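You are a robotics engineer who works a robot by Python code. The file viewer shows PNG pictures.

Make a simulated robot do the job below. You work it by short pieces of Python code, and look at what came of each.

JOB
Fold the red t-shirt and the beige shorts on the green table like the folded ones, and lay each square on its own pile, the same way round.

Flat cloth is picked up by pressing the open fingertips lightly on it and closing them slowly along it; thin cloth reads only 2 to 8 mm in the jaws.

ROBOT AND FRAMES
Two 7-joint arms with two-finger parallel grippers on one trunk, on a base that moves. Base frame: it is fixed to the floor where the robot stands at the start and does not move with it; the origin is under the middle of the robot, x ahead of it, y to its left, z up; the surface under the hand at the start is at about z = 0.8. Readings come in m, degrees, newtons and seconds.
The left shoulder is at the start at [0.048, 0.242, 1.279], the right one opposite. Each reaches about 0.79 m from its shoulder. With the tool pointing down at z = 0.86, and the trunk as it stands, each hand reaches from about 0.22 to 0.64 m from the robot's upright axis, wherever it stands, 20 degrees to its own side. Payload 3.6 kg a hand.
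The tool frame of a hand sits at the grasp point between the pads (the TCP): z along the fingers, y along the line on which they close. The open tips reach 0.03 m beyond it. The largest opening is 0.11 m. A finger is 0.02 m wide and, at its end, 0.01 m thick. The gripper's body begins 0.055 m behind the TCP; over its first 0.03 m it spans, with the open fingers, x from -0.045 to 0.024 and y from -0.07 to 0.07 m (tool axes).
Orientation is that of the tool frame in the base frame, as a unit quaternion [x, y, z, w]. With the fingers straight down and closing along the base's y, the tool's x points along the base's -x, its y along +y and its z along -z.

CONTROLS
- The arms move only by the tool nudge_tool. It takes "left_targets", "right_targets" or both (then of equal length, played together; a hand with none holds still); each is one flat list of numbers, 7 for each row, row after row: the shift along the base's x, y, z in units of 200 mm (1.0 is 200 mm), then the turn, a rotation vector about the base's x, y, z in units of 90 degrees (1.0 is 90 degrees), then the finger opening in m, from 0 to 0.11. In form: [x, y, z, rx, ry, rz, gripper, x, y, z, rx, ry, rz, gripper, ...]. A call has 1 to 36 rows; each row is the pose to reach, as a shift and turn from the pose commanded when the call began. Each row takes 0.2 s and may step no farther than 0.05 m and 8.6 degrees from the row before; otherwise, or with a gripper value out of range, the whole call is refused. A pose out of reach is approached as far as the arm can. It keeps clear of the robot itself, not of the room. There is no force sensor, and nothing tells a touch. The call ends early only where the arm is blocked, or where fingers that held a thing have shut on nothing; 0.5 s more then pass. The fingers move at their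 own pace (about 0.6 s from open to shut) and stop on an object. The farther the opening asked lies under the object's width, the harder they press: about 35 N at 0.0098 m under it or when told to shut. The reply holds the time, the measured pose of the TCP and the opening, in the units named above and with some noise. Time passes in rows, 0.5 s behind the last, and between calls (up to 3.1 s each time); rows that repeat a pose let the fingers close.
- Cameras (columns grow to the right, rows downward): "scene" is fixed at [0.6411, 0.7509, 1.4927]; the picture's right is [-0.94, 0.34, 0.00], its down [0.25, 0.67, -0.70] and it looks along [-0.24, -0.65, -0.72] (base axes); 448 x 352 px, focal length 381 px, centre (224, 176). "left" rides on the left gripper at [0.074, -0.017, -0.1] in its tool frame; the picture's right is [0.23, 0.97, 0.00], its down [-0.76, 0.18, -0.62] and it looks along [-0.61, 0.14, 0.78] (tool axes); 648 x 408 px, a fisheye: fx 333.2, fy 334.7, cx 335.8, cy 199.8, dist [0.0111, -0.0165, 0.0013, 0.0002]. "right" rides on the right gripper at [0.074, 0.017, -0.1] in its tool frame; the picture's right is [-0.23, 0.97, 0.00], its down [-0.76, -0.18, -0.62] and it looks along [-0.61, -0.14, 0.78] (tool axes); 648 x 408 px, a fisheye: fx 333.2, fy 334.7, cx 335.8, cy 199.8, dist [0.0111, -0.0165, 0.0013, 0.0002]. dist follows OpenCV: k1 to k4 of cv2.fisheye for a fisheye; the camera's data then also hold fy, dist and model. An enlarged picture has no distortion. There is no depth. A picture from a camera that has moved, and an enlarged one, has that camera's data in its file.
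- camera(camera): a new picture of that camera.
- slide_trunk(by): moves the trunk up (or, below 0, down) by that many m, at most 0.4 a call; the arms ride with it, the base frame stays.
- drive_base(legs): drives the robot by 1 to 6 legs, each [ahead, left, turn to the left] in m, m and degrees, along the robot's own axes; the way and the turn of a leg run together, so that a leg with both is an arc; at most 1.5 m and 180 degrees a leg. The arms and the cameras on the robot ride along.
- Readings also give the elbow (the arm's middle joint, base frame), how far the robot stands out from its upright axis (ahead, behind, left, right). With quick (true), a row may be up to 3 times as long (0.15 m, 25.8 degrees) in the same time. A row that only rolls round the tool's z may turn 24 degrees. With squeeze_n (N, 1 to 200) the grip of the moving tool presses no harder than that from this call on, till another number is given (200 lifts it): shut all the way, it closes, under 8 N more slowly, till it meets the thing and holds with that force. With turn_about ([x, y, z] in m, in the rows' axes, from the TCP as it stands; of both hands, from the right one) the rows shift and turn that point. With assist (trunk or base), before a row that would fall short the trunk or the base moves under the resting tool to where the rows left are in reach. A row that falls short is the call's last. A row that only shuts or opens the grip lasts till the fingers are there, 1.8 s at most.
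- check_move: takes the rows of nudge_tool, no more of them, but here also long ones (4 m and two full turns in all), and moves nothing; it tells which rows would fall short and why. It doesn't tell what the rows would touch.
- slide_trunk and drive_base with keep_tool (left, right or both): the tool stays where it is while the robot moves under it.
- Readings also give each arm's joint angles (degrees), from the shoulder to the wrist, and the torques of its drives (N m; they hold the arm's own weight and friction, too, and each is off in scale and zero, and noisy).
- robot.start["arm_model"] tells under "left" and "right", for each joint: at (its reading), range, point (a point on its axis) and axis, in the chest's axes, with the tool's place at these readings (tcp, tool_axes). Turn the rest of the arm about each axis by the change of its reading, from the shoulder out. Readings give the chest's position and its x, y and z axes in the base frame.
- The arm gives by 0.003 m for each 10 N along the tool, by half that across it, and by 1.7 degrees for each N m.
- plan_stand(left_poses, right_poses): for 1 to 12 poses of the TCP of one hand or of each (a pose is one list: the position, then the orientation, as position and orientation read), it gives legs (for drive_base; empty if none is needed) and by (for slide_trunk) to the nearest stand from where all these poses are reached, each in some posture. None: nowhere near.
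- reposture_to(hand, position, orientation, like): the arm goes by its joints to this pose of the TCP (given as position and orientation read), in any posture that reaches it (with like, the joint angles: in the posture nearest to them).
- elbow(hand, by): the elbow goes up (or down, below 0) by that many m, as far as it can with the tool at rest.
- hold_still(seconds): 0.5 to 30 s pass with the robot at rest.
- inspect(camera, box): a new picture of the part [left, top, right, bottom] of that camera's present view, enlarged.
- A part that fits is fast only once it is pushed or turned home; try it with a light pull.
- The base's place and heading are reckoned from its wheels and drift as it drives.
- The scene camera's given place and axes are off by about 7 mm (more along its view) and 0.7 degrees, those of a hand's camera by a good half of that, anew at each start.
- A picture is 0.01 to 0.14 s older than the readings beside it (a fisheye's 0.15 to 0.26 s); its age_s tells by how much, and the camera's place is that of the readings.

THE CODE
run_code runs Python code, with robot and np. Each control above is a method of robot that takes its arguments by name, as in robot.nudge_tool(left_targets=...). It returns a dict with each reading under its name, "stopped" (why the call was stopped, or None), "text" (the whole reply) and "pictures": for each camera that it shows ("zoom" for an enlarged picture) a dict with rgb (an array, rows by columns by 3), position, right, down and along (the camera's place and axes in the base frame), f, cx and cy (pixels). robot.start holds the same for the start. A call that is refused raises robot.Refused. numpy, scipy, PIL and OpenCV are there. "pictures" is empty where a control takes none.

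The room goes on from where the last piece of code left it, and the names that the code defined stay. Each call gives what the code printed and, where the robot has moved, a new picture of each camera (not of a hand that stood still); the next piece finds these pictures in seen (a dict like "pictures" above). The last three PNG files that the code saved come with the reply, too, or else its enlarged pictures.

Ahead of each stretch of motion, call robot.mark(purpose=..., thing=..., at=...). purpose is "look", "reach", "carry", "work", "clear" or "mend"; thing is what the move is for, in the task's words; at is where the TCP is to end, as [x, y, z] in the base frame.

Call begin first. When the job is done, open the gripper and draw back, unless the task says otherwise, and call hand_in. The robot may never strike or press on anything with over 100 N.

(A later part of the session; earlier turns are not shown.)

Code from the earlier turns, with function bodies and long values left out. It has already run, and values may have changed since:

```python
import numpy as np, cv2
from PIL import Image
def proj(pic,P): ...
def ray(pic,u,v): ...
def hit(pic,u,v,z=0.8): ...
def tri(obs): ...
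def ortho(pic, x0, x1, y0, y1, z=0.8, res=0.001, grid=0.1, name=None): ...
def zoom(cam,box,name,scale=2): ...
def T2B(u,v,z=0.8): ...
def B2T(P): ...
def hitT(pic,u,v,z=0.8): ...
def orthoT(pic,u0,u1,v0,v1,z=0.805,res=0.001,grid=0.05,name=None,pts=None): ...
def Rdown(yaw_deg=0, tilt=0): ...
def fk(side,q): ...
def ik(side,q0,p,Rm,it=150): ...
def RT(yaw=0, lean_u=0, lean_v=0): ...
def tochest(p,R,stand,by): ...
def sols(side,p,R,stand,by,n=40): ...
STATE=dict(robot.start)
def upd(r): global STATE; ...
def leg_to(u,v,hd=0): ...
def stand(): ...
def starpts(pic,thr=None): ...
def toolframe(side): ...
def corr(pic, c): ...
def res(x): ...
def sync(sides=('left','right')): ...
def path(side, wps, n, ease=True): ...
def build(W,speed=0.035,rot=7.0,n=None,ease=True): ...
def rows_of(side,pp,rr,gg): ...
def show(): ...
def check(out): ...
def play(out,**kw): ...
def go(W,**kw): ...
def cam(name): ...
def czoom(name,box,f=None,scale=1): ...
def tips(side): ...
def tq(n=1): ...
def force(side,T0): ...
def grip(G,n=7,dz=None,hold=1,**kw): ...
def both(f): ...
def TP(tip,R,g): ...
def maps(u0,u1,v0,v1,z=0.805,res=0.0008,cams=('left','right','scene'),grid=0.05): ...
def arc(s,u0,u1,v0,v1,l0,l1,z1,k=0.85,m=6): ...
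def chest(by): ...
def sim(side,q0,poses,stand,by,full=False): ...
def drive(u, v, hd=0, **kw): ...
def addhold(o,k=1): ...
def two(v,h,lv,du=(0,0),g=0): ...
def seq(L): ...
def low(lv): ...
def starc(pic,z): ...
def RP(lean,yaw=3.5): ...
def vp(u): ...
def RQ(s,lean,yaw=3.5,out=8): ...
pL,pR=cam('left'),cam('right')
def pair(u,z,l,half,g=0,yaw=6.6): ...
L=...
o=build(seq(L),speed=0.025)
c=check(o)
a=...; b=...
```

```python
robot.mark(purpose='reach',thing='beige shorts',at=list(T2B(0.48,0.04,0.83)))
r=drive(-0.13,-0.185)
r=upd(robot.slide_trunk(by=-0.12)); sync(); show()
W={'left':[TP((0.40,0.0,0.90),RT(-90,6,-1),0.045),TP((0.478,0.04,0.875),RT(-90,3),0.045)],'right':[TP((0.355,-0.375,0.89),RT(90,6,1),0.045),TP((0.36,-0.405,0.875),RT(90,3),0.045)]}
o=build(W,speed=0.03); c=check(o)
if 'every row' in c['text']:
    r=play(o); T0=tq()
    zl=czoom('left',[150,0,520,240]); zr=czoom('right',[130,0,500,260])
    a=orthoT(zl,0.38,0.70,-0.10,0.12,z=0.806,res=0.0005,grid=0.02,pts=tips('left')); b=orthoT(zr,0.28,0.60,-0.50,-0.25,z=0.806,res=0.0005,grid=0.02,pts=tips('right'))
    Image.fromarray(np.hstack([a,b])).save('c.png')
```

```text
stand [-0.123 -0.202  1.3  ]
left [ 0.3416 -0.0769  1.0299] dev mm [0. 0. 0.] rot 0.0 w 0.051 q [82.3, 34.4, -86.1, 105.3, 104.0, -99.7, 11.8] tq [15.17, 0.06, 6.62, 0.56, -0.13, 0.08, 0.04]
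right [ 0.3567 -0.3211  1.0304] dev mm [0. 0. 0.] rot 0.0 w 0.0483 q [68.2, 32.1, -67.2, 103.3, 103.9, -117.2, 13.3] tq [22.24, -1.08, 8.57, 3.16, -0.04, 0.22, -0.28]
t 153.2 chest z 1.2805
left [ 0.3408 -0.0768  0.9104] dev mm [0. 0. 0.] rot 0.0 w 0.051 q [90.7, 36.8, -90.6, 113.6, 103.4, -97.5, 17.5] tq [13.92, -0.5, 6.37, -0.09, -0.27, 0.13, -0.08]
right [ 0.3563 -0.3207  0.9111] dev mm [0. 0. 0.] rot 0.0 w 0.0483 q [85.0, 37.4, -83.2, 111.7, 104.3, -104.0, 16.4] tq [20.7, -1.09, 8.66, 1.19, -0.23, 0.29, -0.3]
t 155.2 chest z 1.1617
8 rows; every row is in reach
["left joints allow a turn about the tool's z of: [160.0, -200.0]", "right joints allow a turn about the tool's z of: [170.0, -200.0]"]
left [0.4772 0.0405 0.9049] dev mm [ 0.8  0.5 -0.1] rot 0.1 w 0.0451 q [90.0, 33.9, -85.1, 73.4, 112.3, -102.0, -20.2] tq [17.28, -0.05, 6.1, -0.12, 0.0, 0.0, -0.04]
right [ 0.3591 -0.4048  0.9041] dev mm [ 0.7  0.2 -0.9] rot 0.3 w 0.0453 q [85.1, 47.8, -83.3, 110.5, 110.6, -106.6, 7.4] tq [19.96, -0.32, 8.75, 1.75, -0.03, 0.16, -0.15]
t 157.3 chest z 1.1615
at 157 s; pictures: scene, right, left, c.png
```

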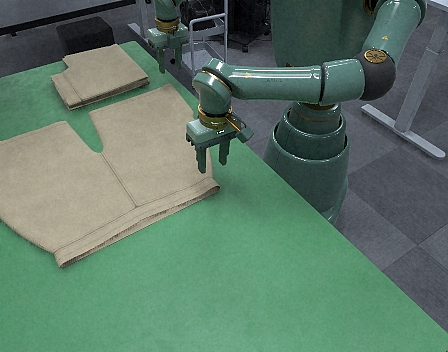

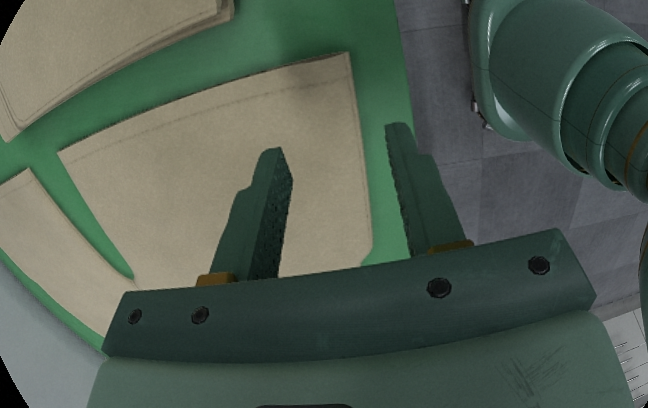

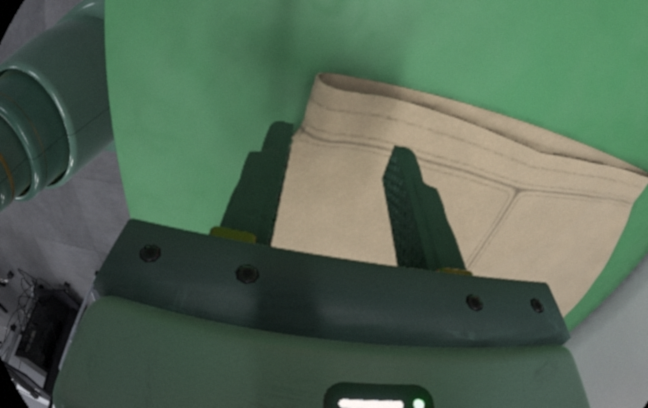

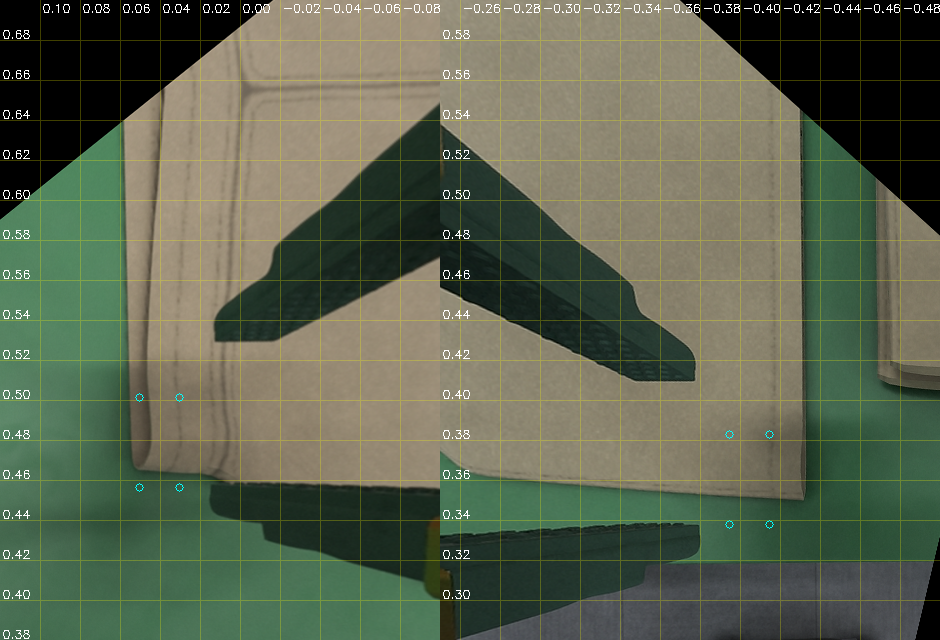

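```python
FL={'left':cam('left'),'right':cam('right'),'scene':czoom('scene',[0,40,250,280])}
a=[orthoT(FL[k],0.30,1.02,-0.5,0.12,z=0.806,res=0.0012) for k in FL]; Image.fromarray(np.hstack(a)).save('c.png')
RL,RR=RT(-90,4),RT(90,3)
r=go({'left':[TP((0.481,0.033,0.82),RL,0.045),TP((0.482,0.033,0.7965),RL,0.045)],'right':[TP((0.368,-0.417,0.82),RR,0.045),TP((0.369,-0.417,0.8015),RR,0.045)]},n=5)
print([force(s,T0) for s in('left','right')])
zl=czoom('left',[220,40,470,220],'a.png'); zr=czoom('right',[200,60,460,260],'b.png')
```

```text
["left joints allow a turn about the tool's z of: [140.0, -200.0]", "right joints allow a turn about the tool's z of: [170.0, -170.0]"]
left [0.4806 0.0332 0.8279] dev mm [0.7 0.2 1.5] rot 0.4 w 0.0451 q [81.7, 30.1, -84.7, 67.0, 102.3, -92.1, -26.4] tq [15.4, 0.5, 4.74, 0.3, -0.13, 0.14, -0.03]
right [ 0.368  -0.4168  0.8325] dev mm [0.6 0.2 1. ] rot 0.2 w 0.0451 q [75.5, 46.6, -83.1, 103.8, 98.5, -98.1, -1.1] tq [16.32, -0.2, 6.37, 2.43, 0.54, 0.29, -0.24]
t 158.7 chest z 1.1616
[3.8, 8.1]
at 159 s; pictures: scene, right, left, c.png, a.png, b.png
```

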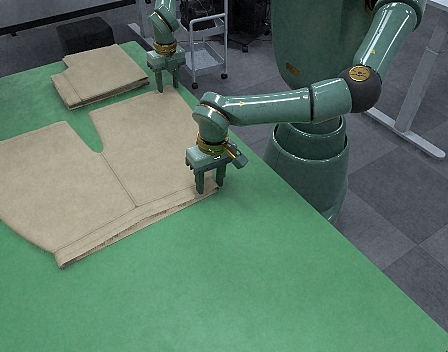

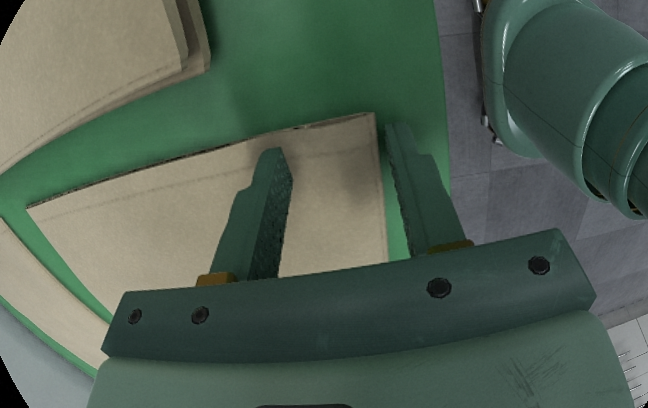

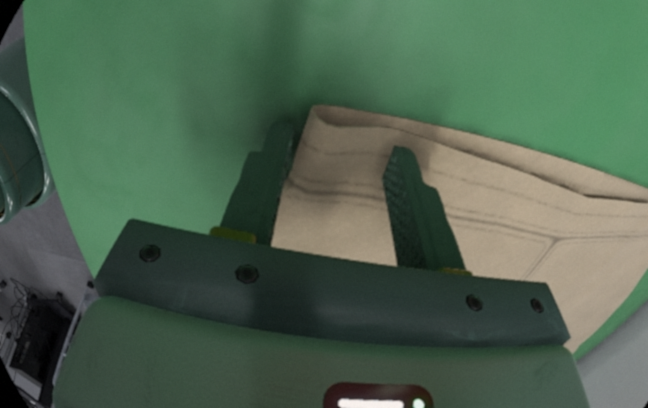

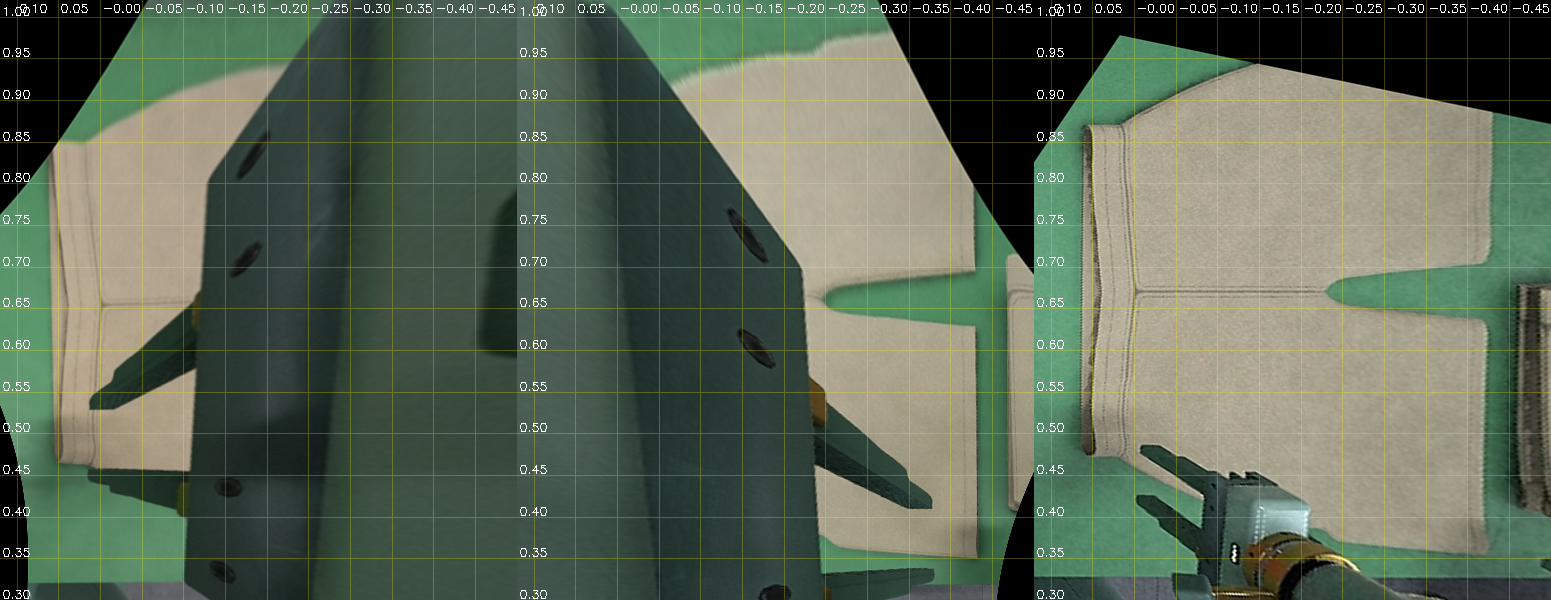

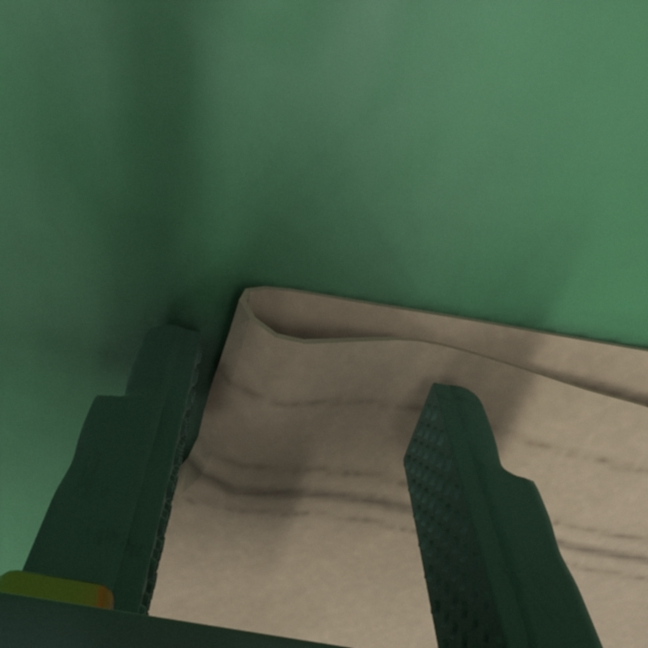

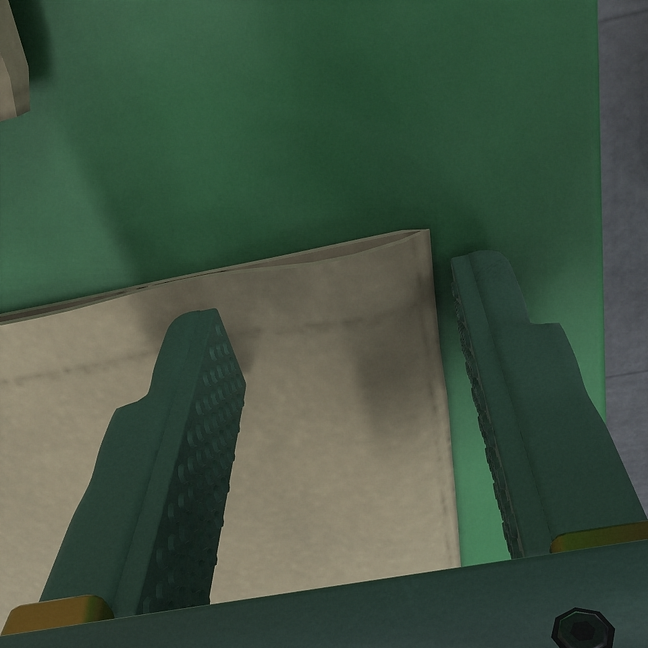

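```python
robot.mark(purpose='work',thing='beige shorts',at=list(T2B(0.50,0.033,0.83)))
o=build({'left':[TP((0.501,0.033,0.7962),RL,0.0)],'right':[TP((0.388,-0.417,0.8012),RR,0.0)]},n=8,ease=False)
r=play(addhold(o)); print([force(s,T0) for s in('left','right')])
zl=czoom('left',[230,40,450,220],'a.png'); zr=czoom('right',[220,60,440,240],'b.png')
```

```text
["left joints allow a turn about the tool's z of: [140.0, -210.0]", "right joints allow a turn about the tool's z of: [180.0, -170.0]"]
left [0.4986 0.0324 0.828 ] dev mm [-0.3 -0.6  1.9] rot 0.3 w 0.0083 q [82.0, 26.4, -83.6, 59.2, 102.6, -92.0, -30.5] tq [15.74, 1.04, 3.94, 0.07, -0.45, 0.24, 0.1]
right [ 0.3858 -0.4167  0.833 ] dev mm [-0.6  0.3  1.8] rot 0.3 w 0.0066 q [76.1, 44.6, -82.5, 99.3, 99.3, -98.1, -3.8] tq [18.6, -0.35, 6.56, 1.08, -0.32, 0.14, -0.18]
t 160.6 chest z 1.1614
[3.8, 4.6]
at 161 s; pictures: scene, right, left, a.png, b.png
```

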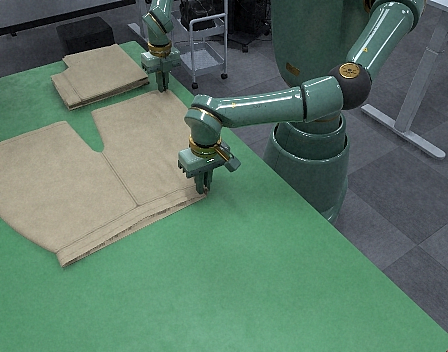

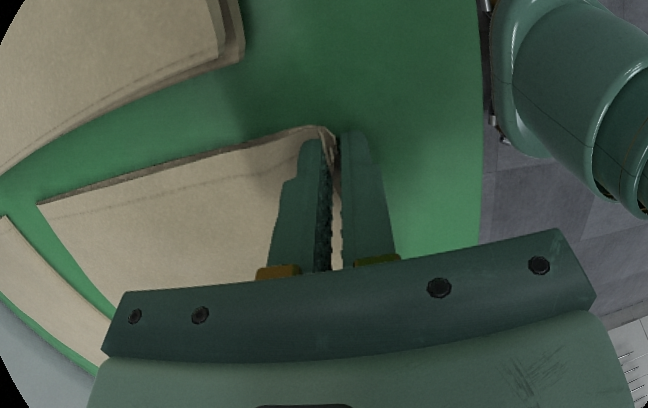

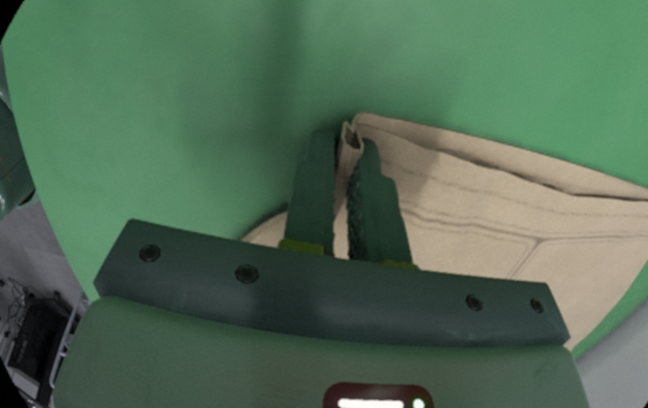

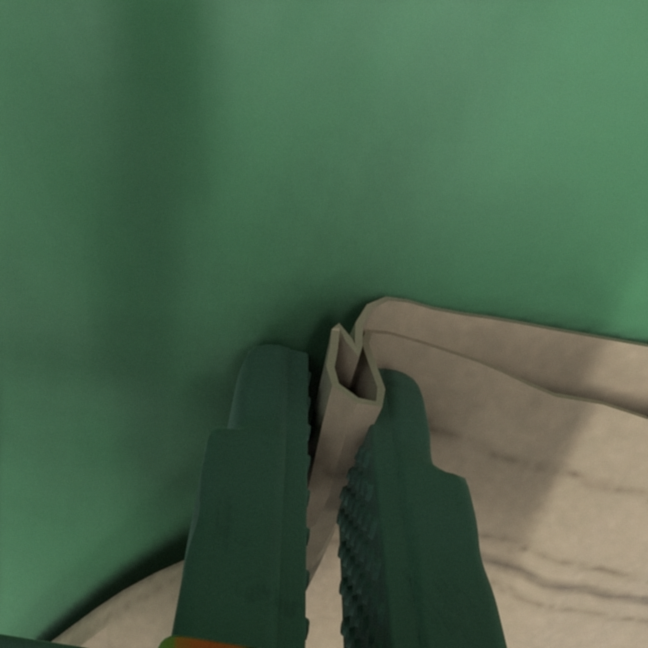

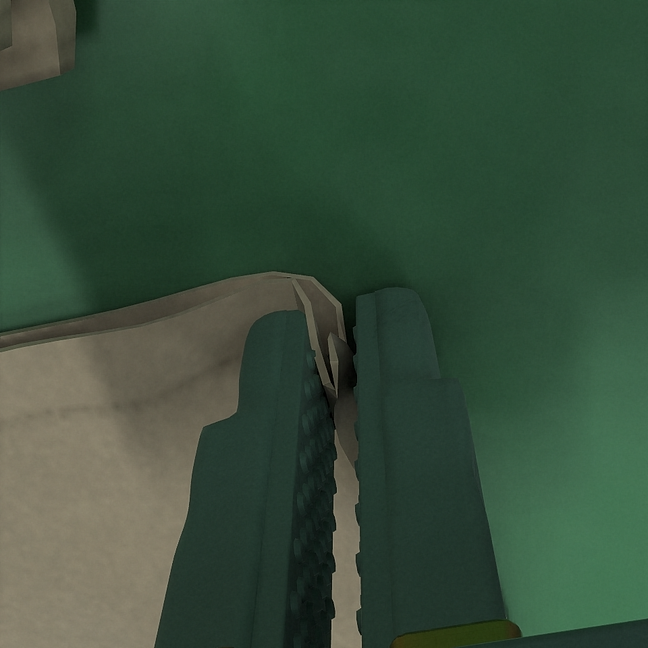

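```python
def sh(uw,hw,lw,uh,hh,lh,vw=0.034,vh=-0.418,g=0):
    return {'left':TP((uw,vw,0.798+hw),RT(-90,lw),g),'right':TP((uh,vh,0.803+hh),RT(90,lh),g)}
o=build(seq([sh(0.492,0.02,7,0.379,0.025,6),sh(0.42,0.03,12,0.307,0.042,8),sh(0.316,0.035,14,0.204,0.05,5)]),speed=0.02)
c=check(o)
if 'every row' in c['text']:
    robot.mark(purpose='work',thing='beige shorts',at=list(T2B(0.31,0.034,0.86)))
    r=play(o)
    FL={'left':cam('left'),'right':cam('right'),'scene':czoom('scene',[0,40,300,280])}
    a=[orthoT(FL[k],0.20,0.88,-0.5,0.12,z=0.806,res=0.0012) for k in FL]; Image.fromarray(np.hstack(a)).save('c.png')
```

```text
13 rows; right hand would fall short: row 13 (row 13: joint 4 at its end (1 is at the shoulder); short by 0.006 m and 0.0 degrees; the last pose is in reach with the trunk moved by 0.05 m; with assist the robot looks for a place from which the rows are in reach)
at 161 s; pictures: scene
```

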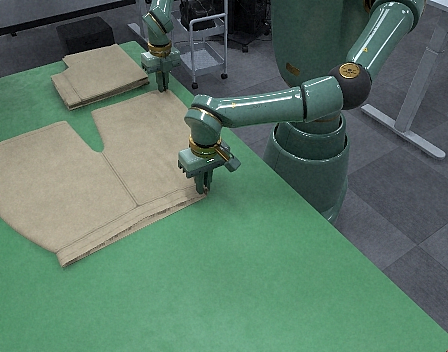

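```python
o=build(seq([sh(0.492,0.02,7,0.379,0.025,5),sh(0.42,0.03,12,0.307,0.042,5),sh(0.318,0.035,14,0.206,0.048,-2)]),speed=0.02)
c=check(o)
if 'every row' in c['text']:
    robot.mark(purpose='work',thing='beige shorts',at=list(T2B(0.31,0.034,0.86)))
    r=play(o)
    FL={'left':cam('left'),'right':cam('right'),'scene':czoom('scene',[0,40,300,280])}
    a=[orthoT(FL[k],0.20,0.88,-0.5,0.12,z=0.806,res=0.0012) for k in FL]; Image.fromarray(np.hstack(a)).save('c.png')
```

```text
12 rows; every row is in reach
["left joints allow a turn about the tool's z of: [180.0, -160.0]", "right joints allow a turn about the tool's z of: [150.0, -200.0]"]
left [0.3113 0.0339 0.8619] dev mm [ 0.5 -0.1 -0.2] rot 0.1 w 0.0082 q [80.7, 56.8, -90.5, 125.1, 86.3, -92.7, 8.1] tq [11.8, 2.91, 5.8, 0.76, -0.24, -0.11, -0.03]
right [ 0.208  -0.418   0.8799] dev mm [ 1.   0.  -1.1] rot 0.3 w 0.0034 q [79.3, 60.5, -88.5, 139.5, 106.1, -105.5, 24.1] tq [13.42, 0.5, 6.79, 2.01, 0.41, 0.1, -0.31]
t 163.4 chest z 1.1601
at 164 s; pictures: scene, right, left, c.png
```

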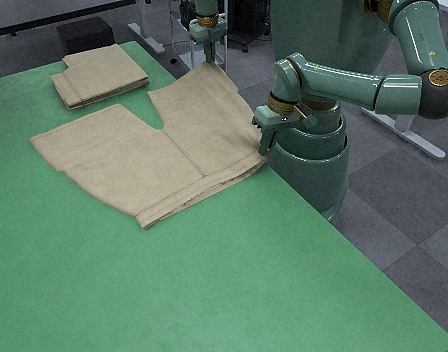

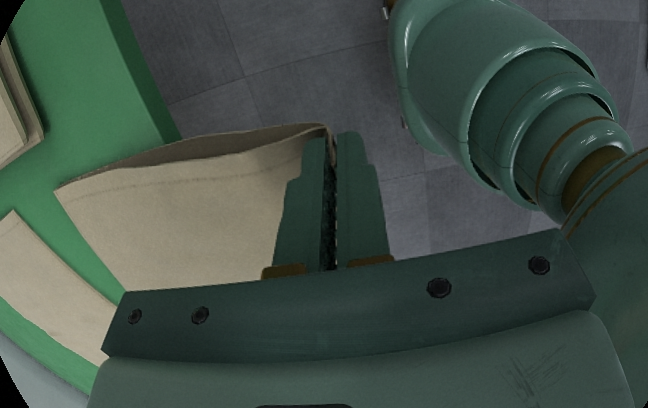

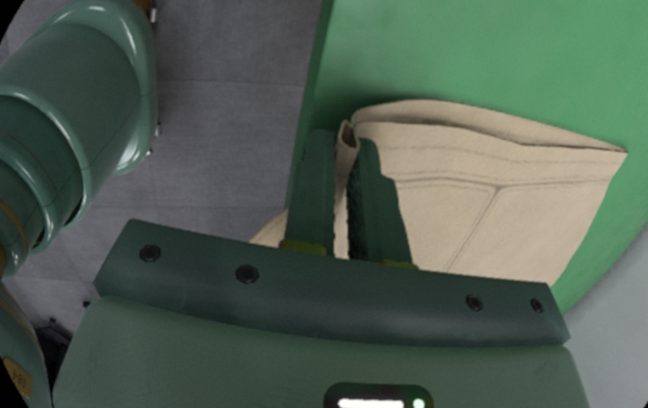

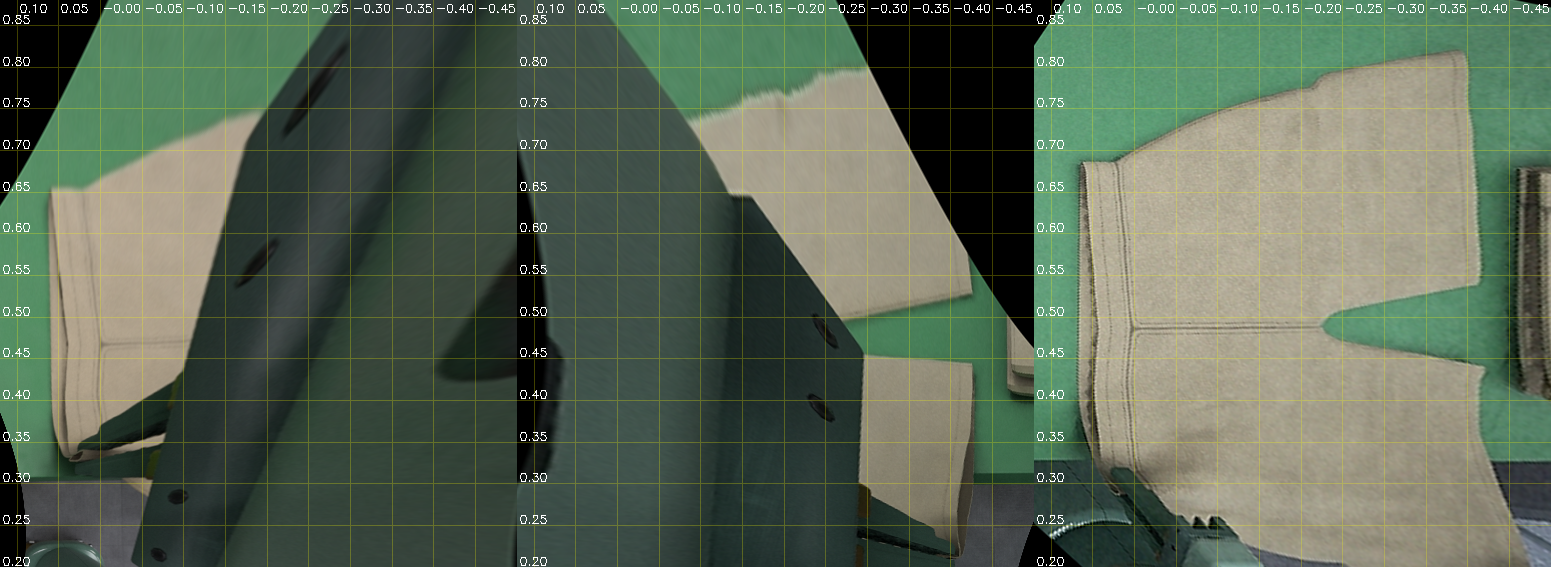

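```python
zr=czoom('right',[270,90,400,200],'a.png'); zs=czoom('scene',[170,30,260,110],'b.png',2)
```

```text
at 164 s; pictures: a.png, b.png
```

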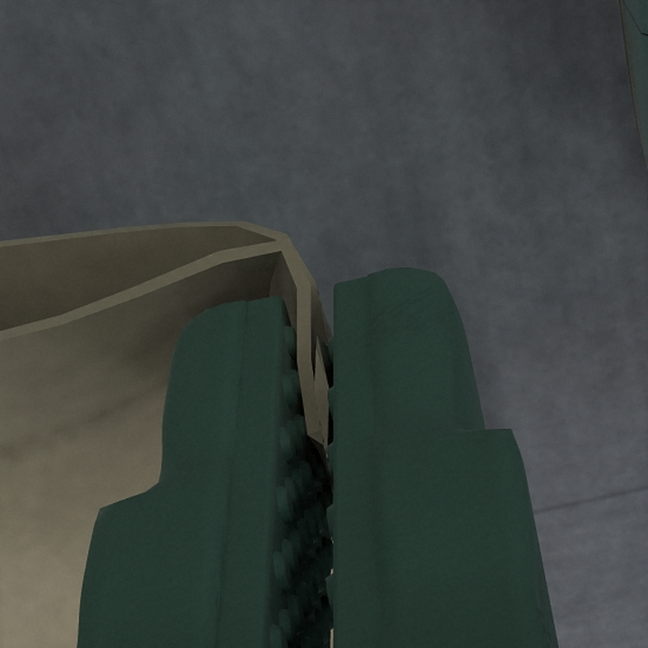

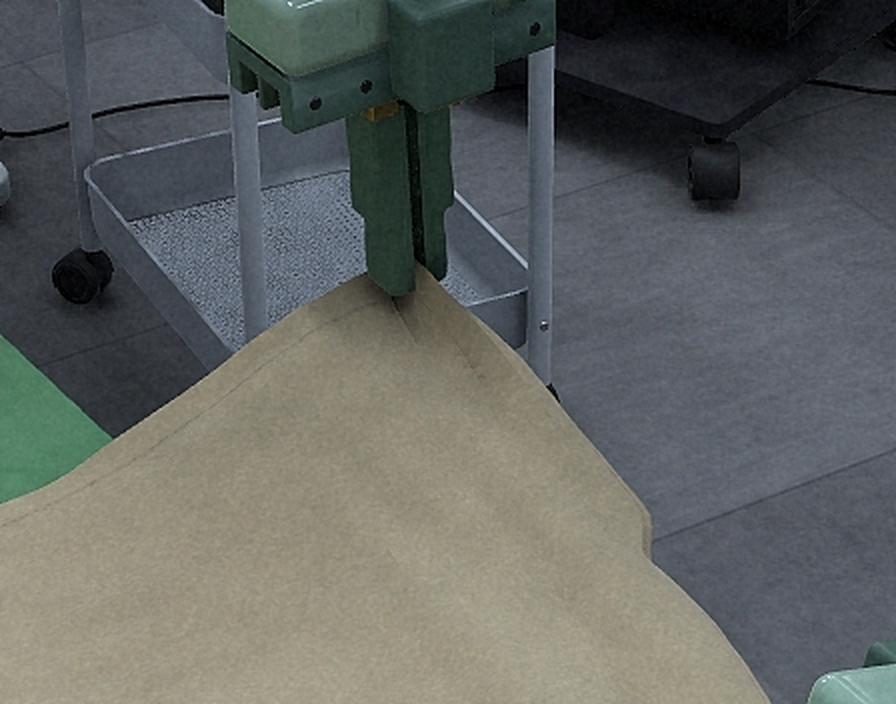

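```python
o=build(seq([sh(0.331,0.06,8,0.26,0.135,-2,0.034,-0.415),sh(0.356,0.092,0,0.365,0.225,-3,0.034,-0.410)]),speed=0.025)
c=check(o)
if 'every row' in c['text']:
    robot.mark(purpose='work',thing='beige shorts',at=list(T2B(0.62,0.034,0.84)))
    r=play(o)
    if not r['stopped'] and STATE['right_width']>0.002:
        st=stand(); r=drive(0.098,st[1],st[2])
        FL={'left':cam('left'),'right':cam('right'),'scene':czoom('scene',[0,40,300,280])}
        a=[orthoT(FL[k],0.30,0.88,-0.5,0.12,z=0.806,res=0.0012) for k in FL]; Image.fromarray(np.hstack(a)).save('c.png')
```

```text
12 rows; every row is in reach
["left joints allow a turn about the tool's z of: [200.0, -180.0]", "right joints allow a turn about the tool's z of: [200.0, -210.0]"]
left [0.3572 0.0339 0.9191] dev mm [ 1.2 -0.1 -0.9] rot 0.2 w 0.008 q [92.6, 48.7, -89.2, 107.0, 117.1, -105.4, 0.6] tq [14.29, 0.96, 6.65, 0.29, -0.2, -0.02, 0.02]
right [ 0.3674 -0.41    1.0575] dev mm [ 0.8  0.  -0.5] rot 0.2 w 0.0034 q [108.3, 45.2, -84.5, 102.5, 145.5, -126.2, 14.8] tq [21.9, -1.99, 9.04, -0.27, 0.0, 0.18, -0.23]
t 166.9 chest z 1.1601
stand [ 0.111 -0.206  1.7  ]
left [0.5839 0.0349 0.9192] dev mm [0. 0. 0.] rot 0.0 w 0.008 q [92.6, 48.7, -89.2, 107.0, 117.1, -105.4, 0.6] tq [14.3, 0.95, 6.51, -0.07, -0.05, -0.05, -0.01]
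right [ 0.595  -0.4088  1.0566] dev mm [0. 0. 0.] rot 0.0 w 0.0034 q [108.4, 45.0, -84.8, 102.3, 145.8, -126.5, 15.0] tq [22.08, -1.85, 8.86, -0.97, 0.18, 0.06, -0.26]
t 170.6 chest z 1.1603
at 171 s; pictures: scene, right, left, c.png
```

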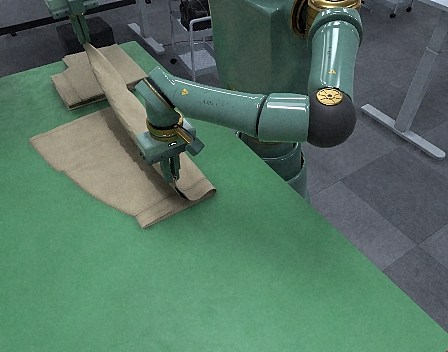

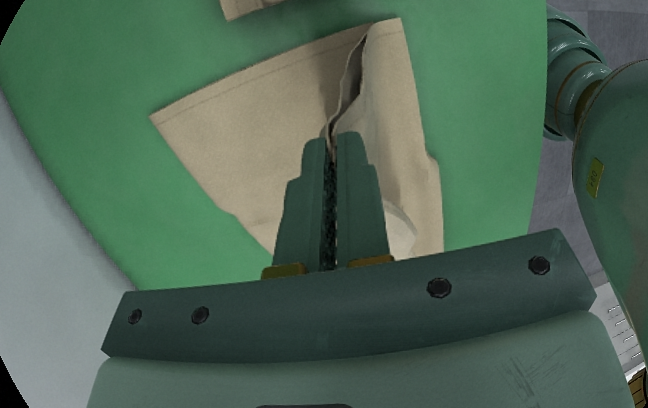

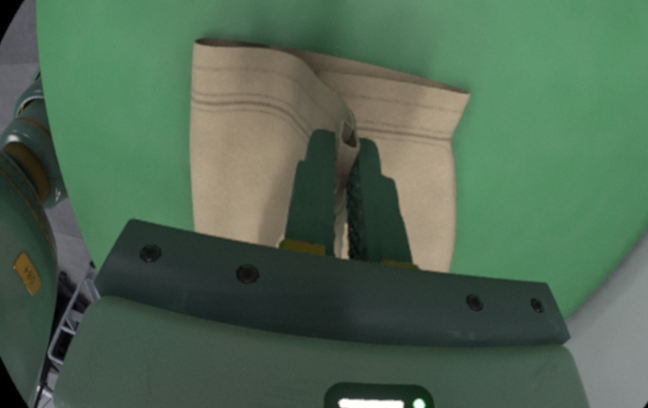

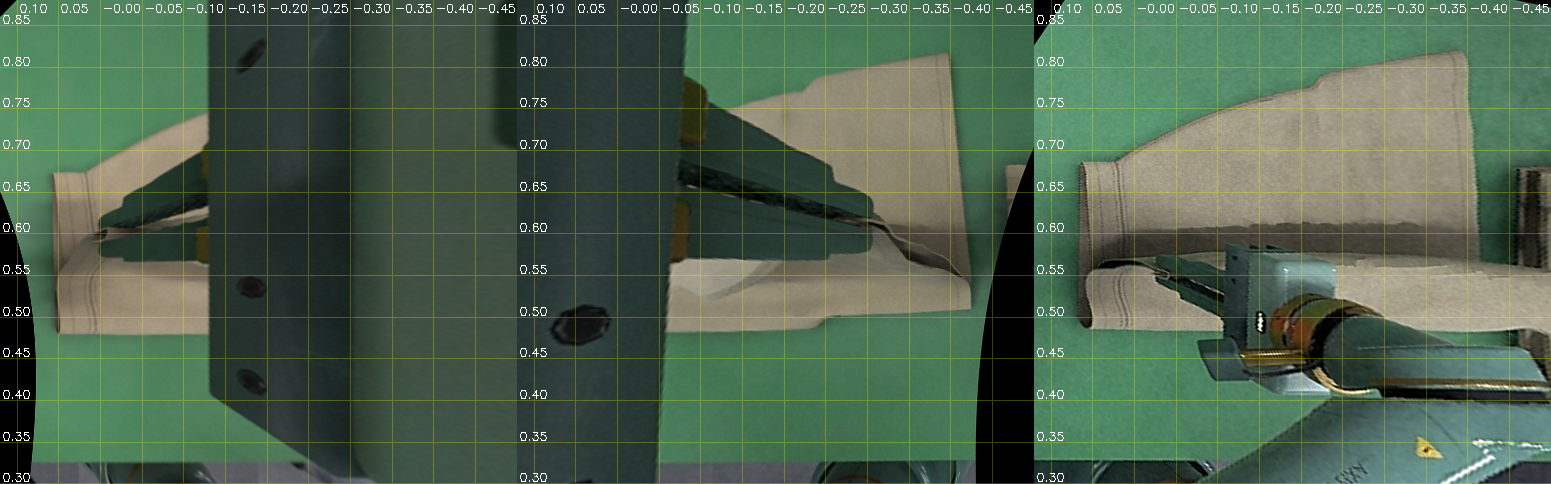

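```python
zr=czoom('right',[270,60,480,270],'a.png'); zs=czoom('scene',[60,30,230,230],'b.png',2)
o=build(seq([sh(0.606,0.068,-10,0.68,0.175,2,0.035,-0.402),sh(0.625,0.04,-20,0.745,0.10,8,0.035,-0.396),sh(0.633,0.018,-26,0.781,0.018,10,0.035,-0.39)]),speed=0.035)
c=check(o)
```

```text
10 rows; every row is in reach
at 171 s; pictures: scene, a.png, b.png
```

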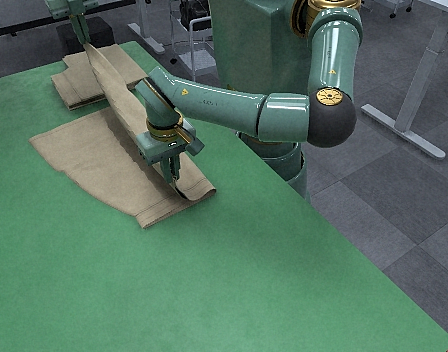

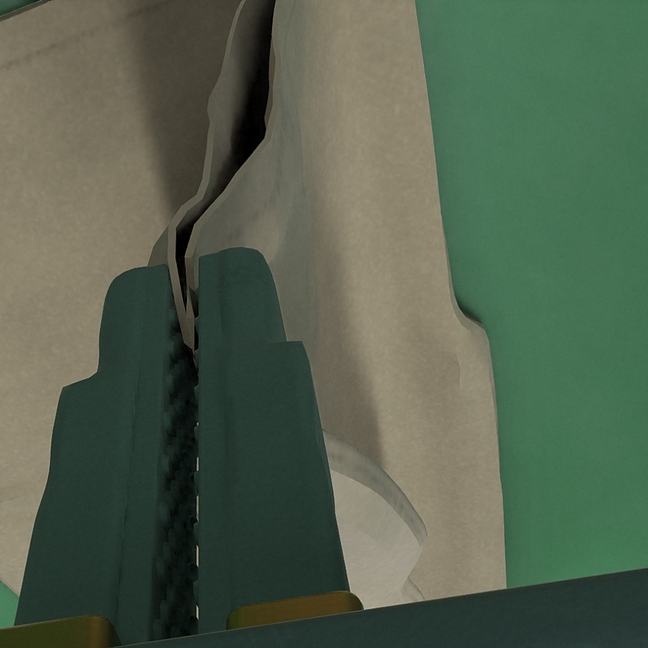

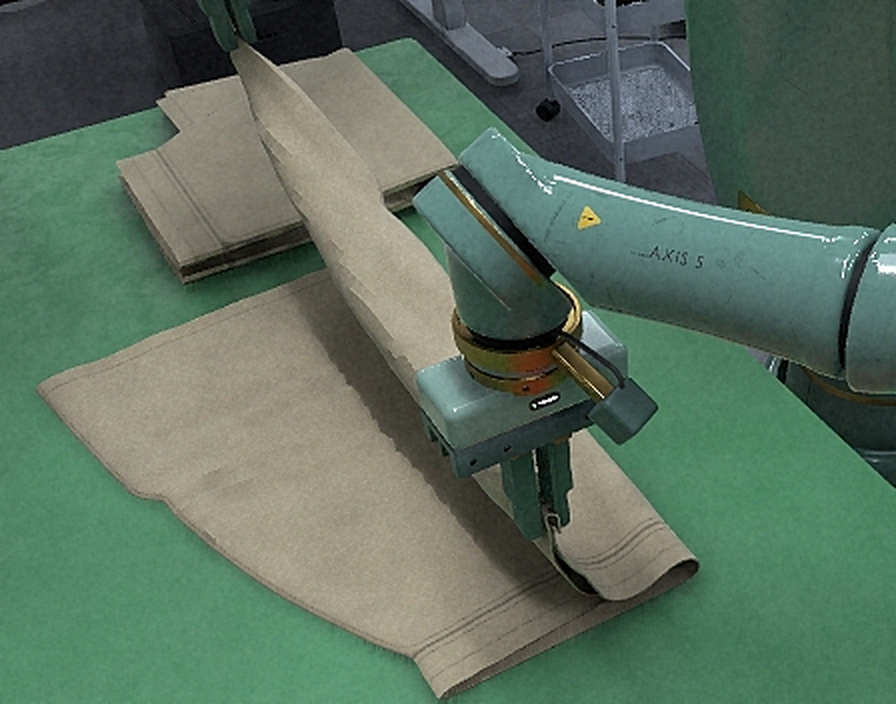

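```python
r=play(o)
FL={'left':cam('left'),'right':cam('right'),'scene':czoom('scene',[0,60,240,250],'b.png',2)}
a=[orthoT(FL[k],0.40,0.88,-0.5,0.12,z=0.808,res=0.0012) for k in FL]; Image.fromarray(np.hstack(a)).save('c.png')
```

```text
["left joints allow a turn about the tool's z of: [180.0, -210.0]", "right joints allow a turn about the tool's z of: [200.0, -140.0]"]
left [0.6457 0.0353 0.8429] dev mm [-0.5  0.3 -0.1] rot 0.3 w 0.0078 q [86.6, 23.2, -93.1, 52.1, 139.7, -122.4, -19.7] tq [18.21, -0.07, 5.03, -0.45, 0.26, -0.13, -0.04]
right [ 0.7743 -0.3902  0.8506] dev mm [-1.5 -0.2  0.1] rot 0.3 w 0.0034 q [80.9, 20.1, -73.8, 52.6, 92.7, -93.6, -29.2] tq [27.78, -0.5, 6.79, 2.83, -0.29, 0.38, -0.16]
t 173.6 chest z 1.1602
at 174 s; pictures: scene, right, left, b.png, c.png
```

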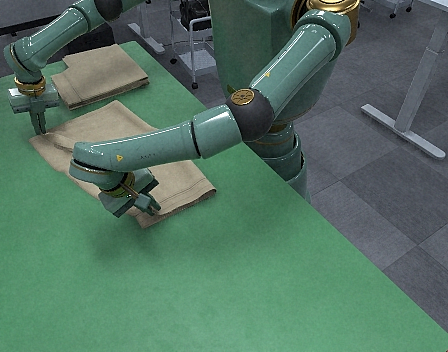

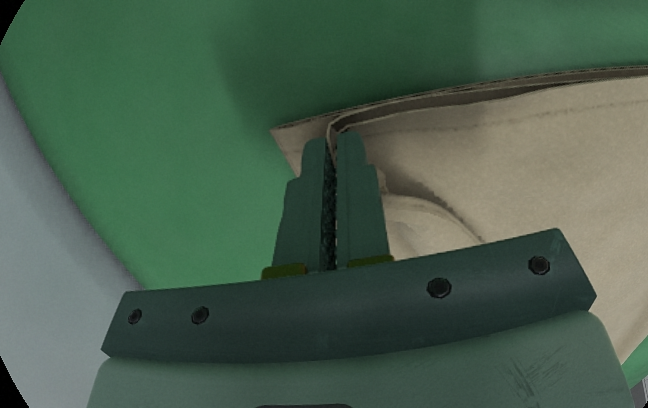

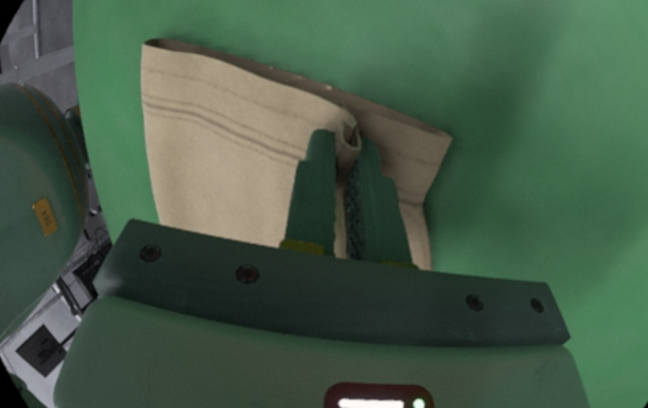

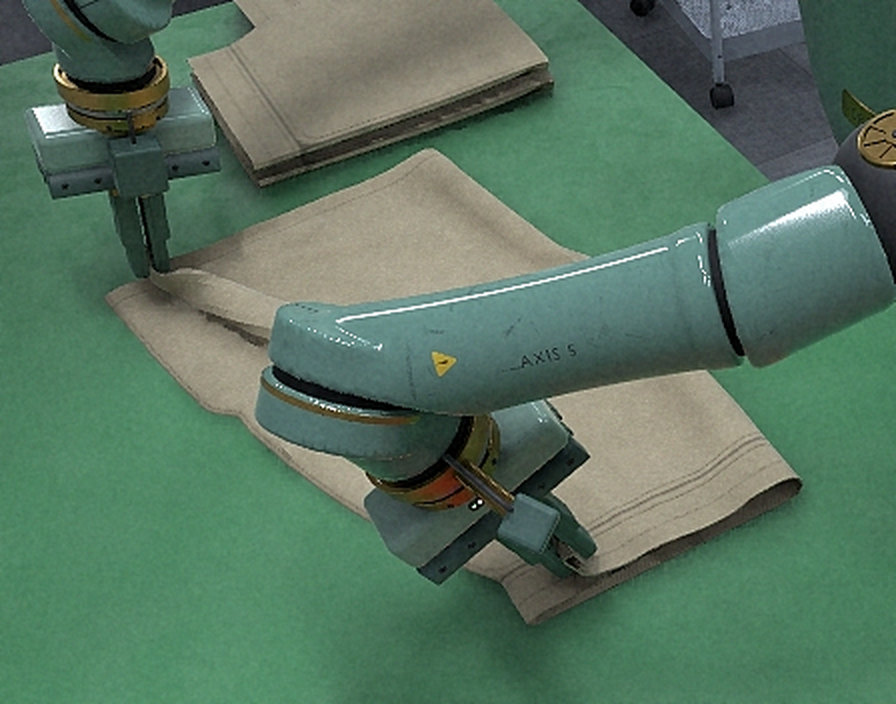

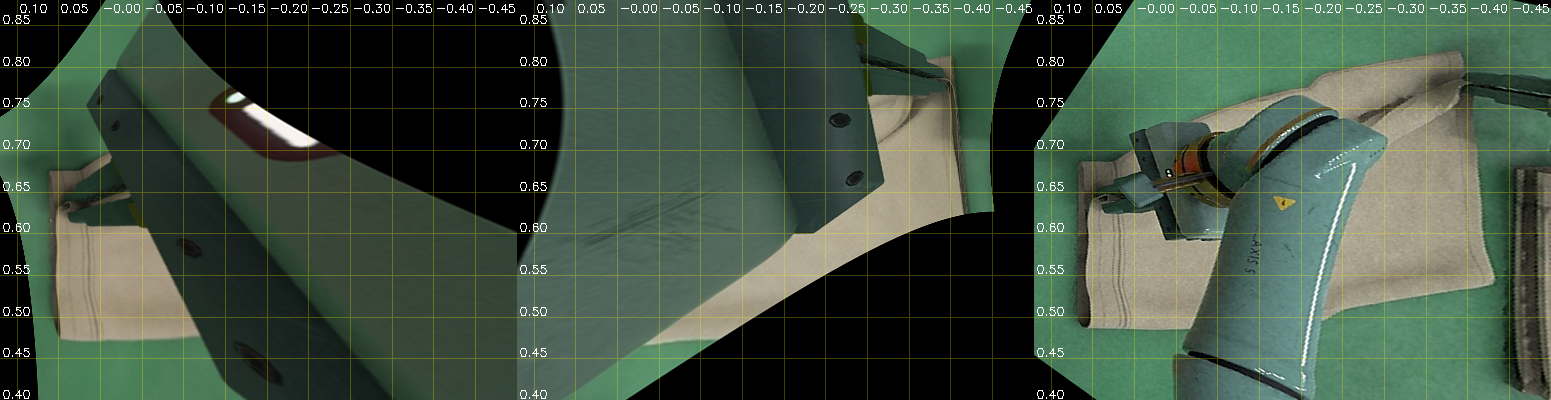

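```python
o=build(seq([sh(0.645,0.024,-24,0.794,0.018,12,0.036,-0.39,0.028),sh(0.668,0.030,-18,0.818,0.022,18,0.036,-0.39,0.034),sh(0.675,0.05,-12,0.824,0.045,20,0.036,-0.39,0.04),sh(0.63,0.11,0,0.78,0.11,15,0.036,-0.39,0.045)]),n=9,ease=False)
c=check(o)
if 'every row' in c['text']:
    robot.mark(purpose='clear',thing='beige shorts',at=list(T2B(0.63,0.036,0.94)))
    r=play(o)
    FL={'left':cam('left'),'right':cam('right'),'scene':czoom('scene',[0,60,240,250],'b.png',2)}
    a=[orthoT(FL[k],0.40,0.88,-0.5,0.12,z=0.808,res=0.0012) for k in FL]; Image.fromarray(np.hstack(a)).save('c.png')
```

```text
9 rows; every row is in reach
["left joints allow a turn about the tool's z of: [190.0, -200.0]", "right joints allow a turn about the tool's z of: [190.0, -150.0]"]
left [0.6287 0.0362 0.9382] dev mm [-1.3  0.2  0.2] rot 0.2 w 0.045 q [95.3, 43.6, -88.5, 95.1, 120.8, -107.3, -5.7] tq [15.87, -0.32, 6.64, -0.49, 0.07, 0.03, -0.05]
right [ 0.7709 -0.3898  0.9427] dev mm [-1.4  0.2  0.7] rot 0.1 w 0.0434 q [87.0, 26.4, -71.7, 67.3, 96.8, -102.8, -18.5] tq [27.56, -1.3, 7.96, 2.02, -0.11, 0.27, -0.32]
t 176.1 chest z 1.1602
at 176 s; pictures: scene, right, left, b.png, c.png
```

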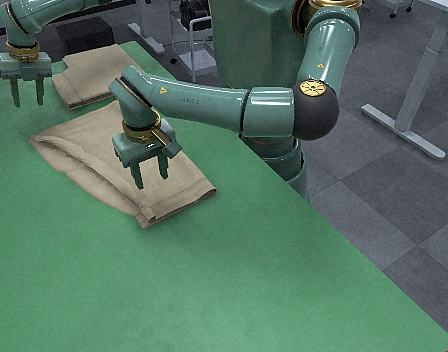

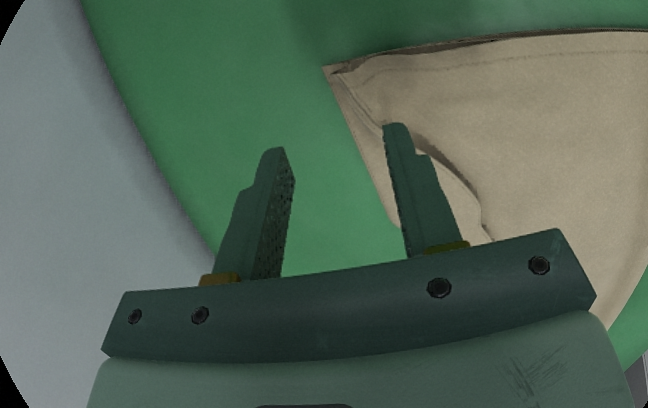

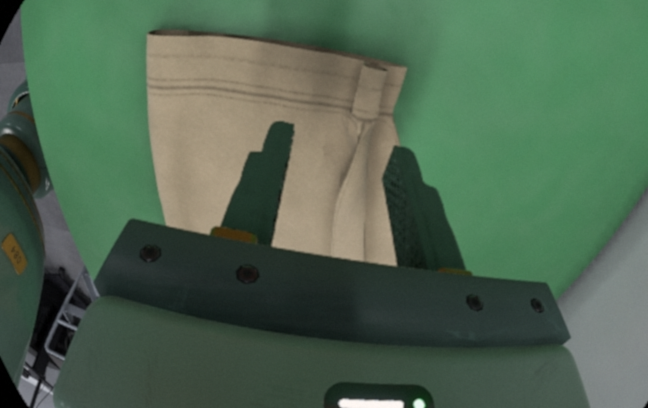

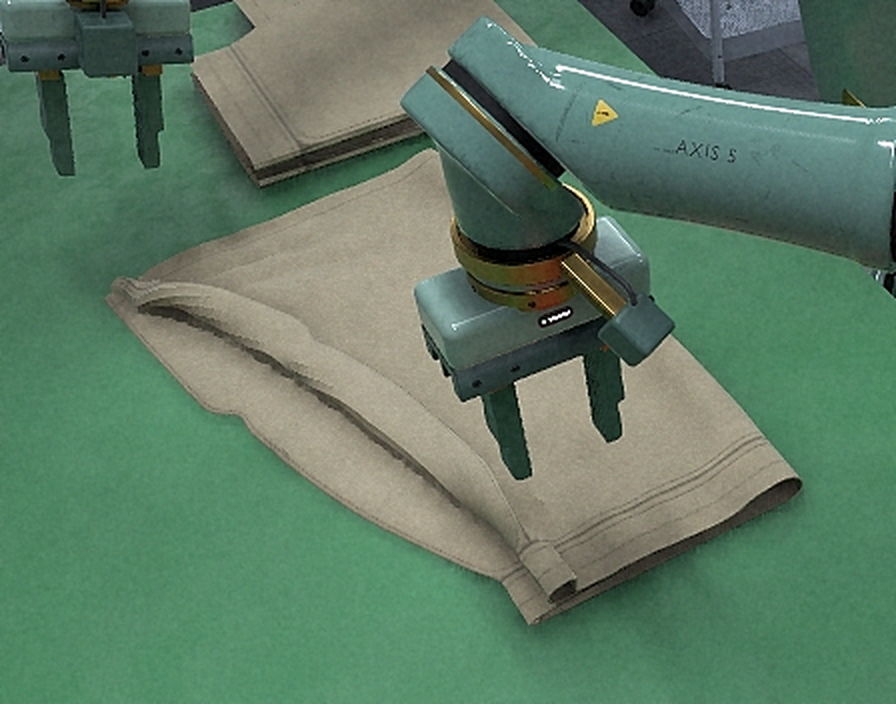

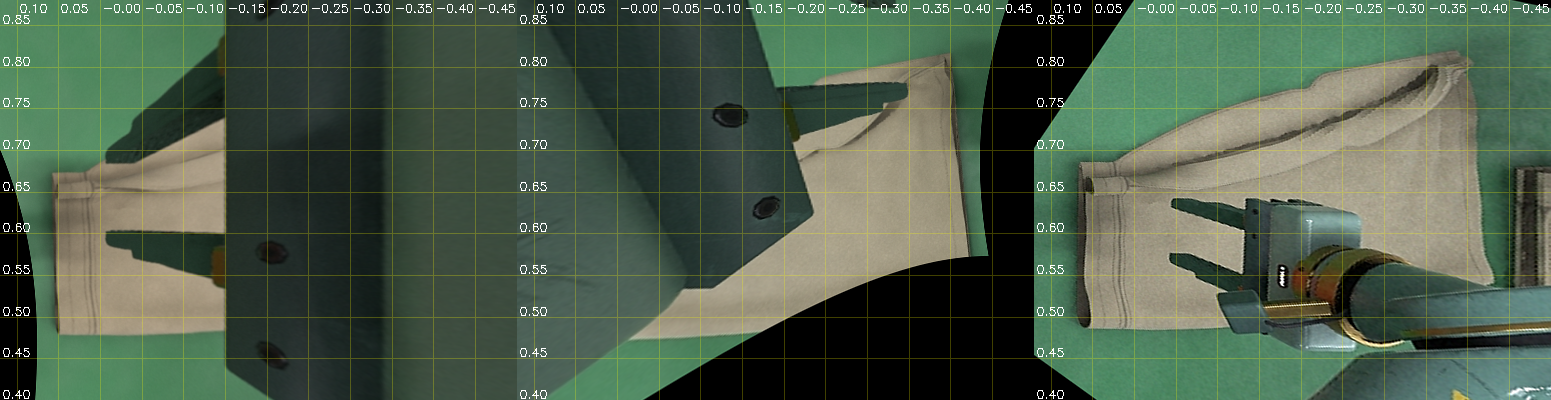

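```python
zl=czoom('left',[300,30,450,270],'a.png'); zr=czoom('right',[310,40,530,260],'b.png'); zs=czoom('scene',[20,120,170,240],'c.png',2)
```

```text
at 176 s; pictures: a.png, b.png, c.png
```

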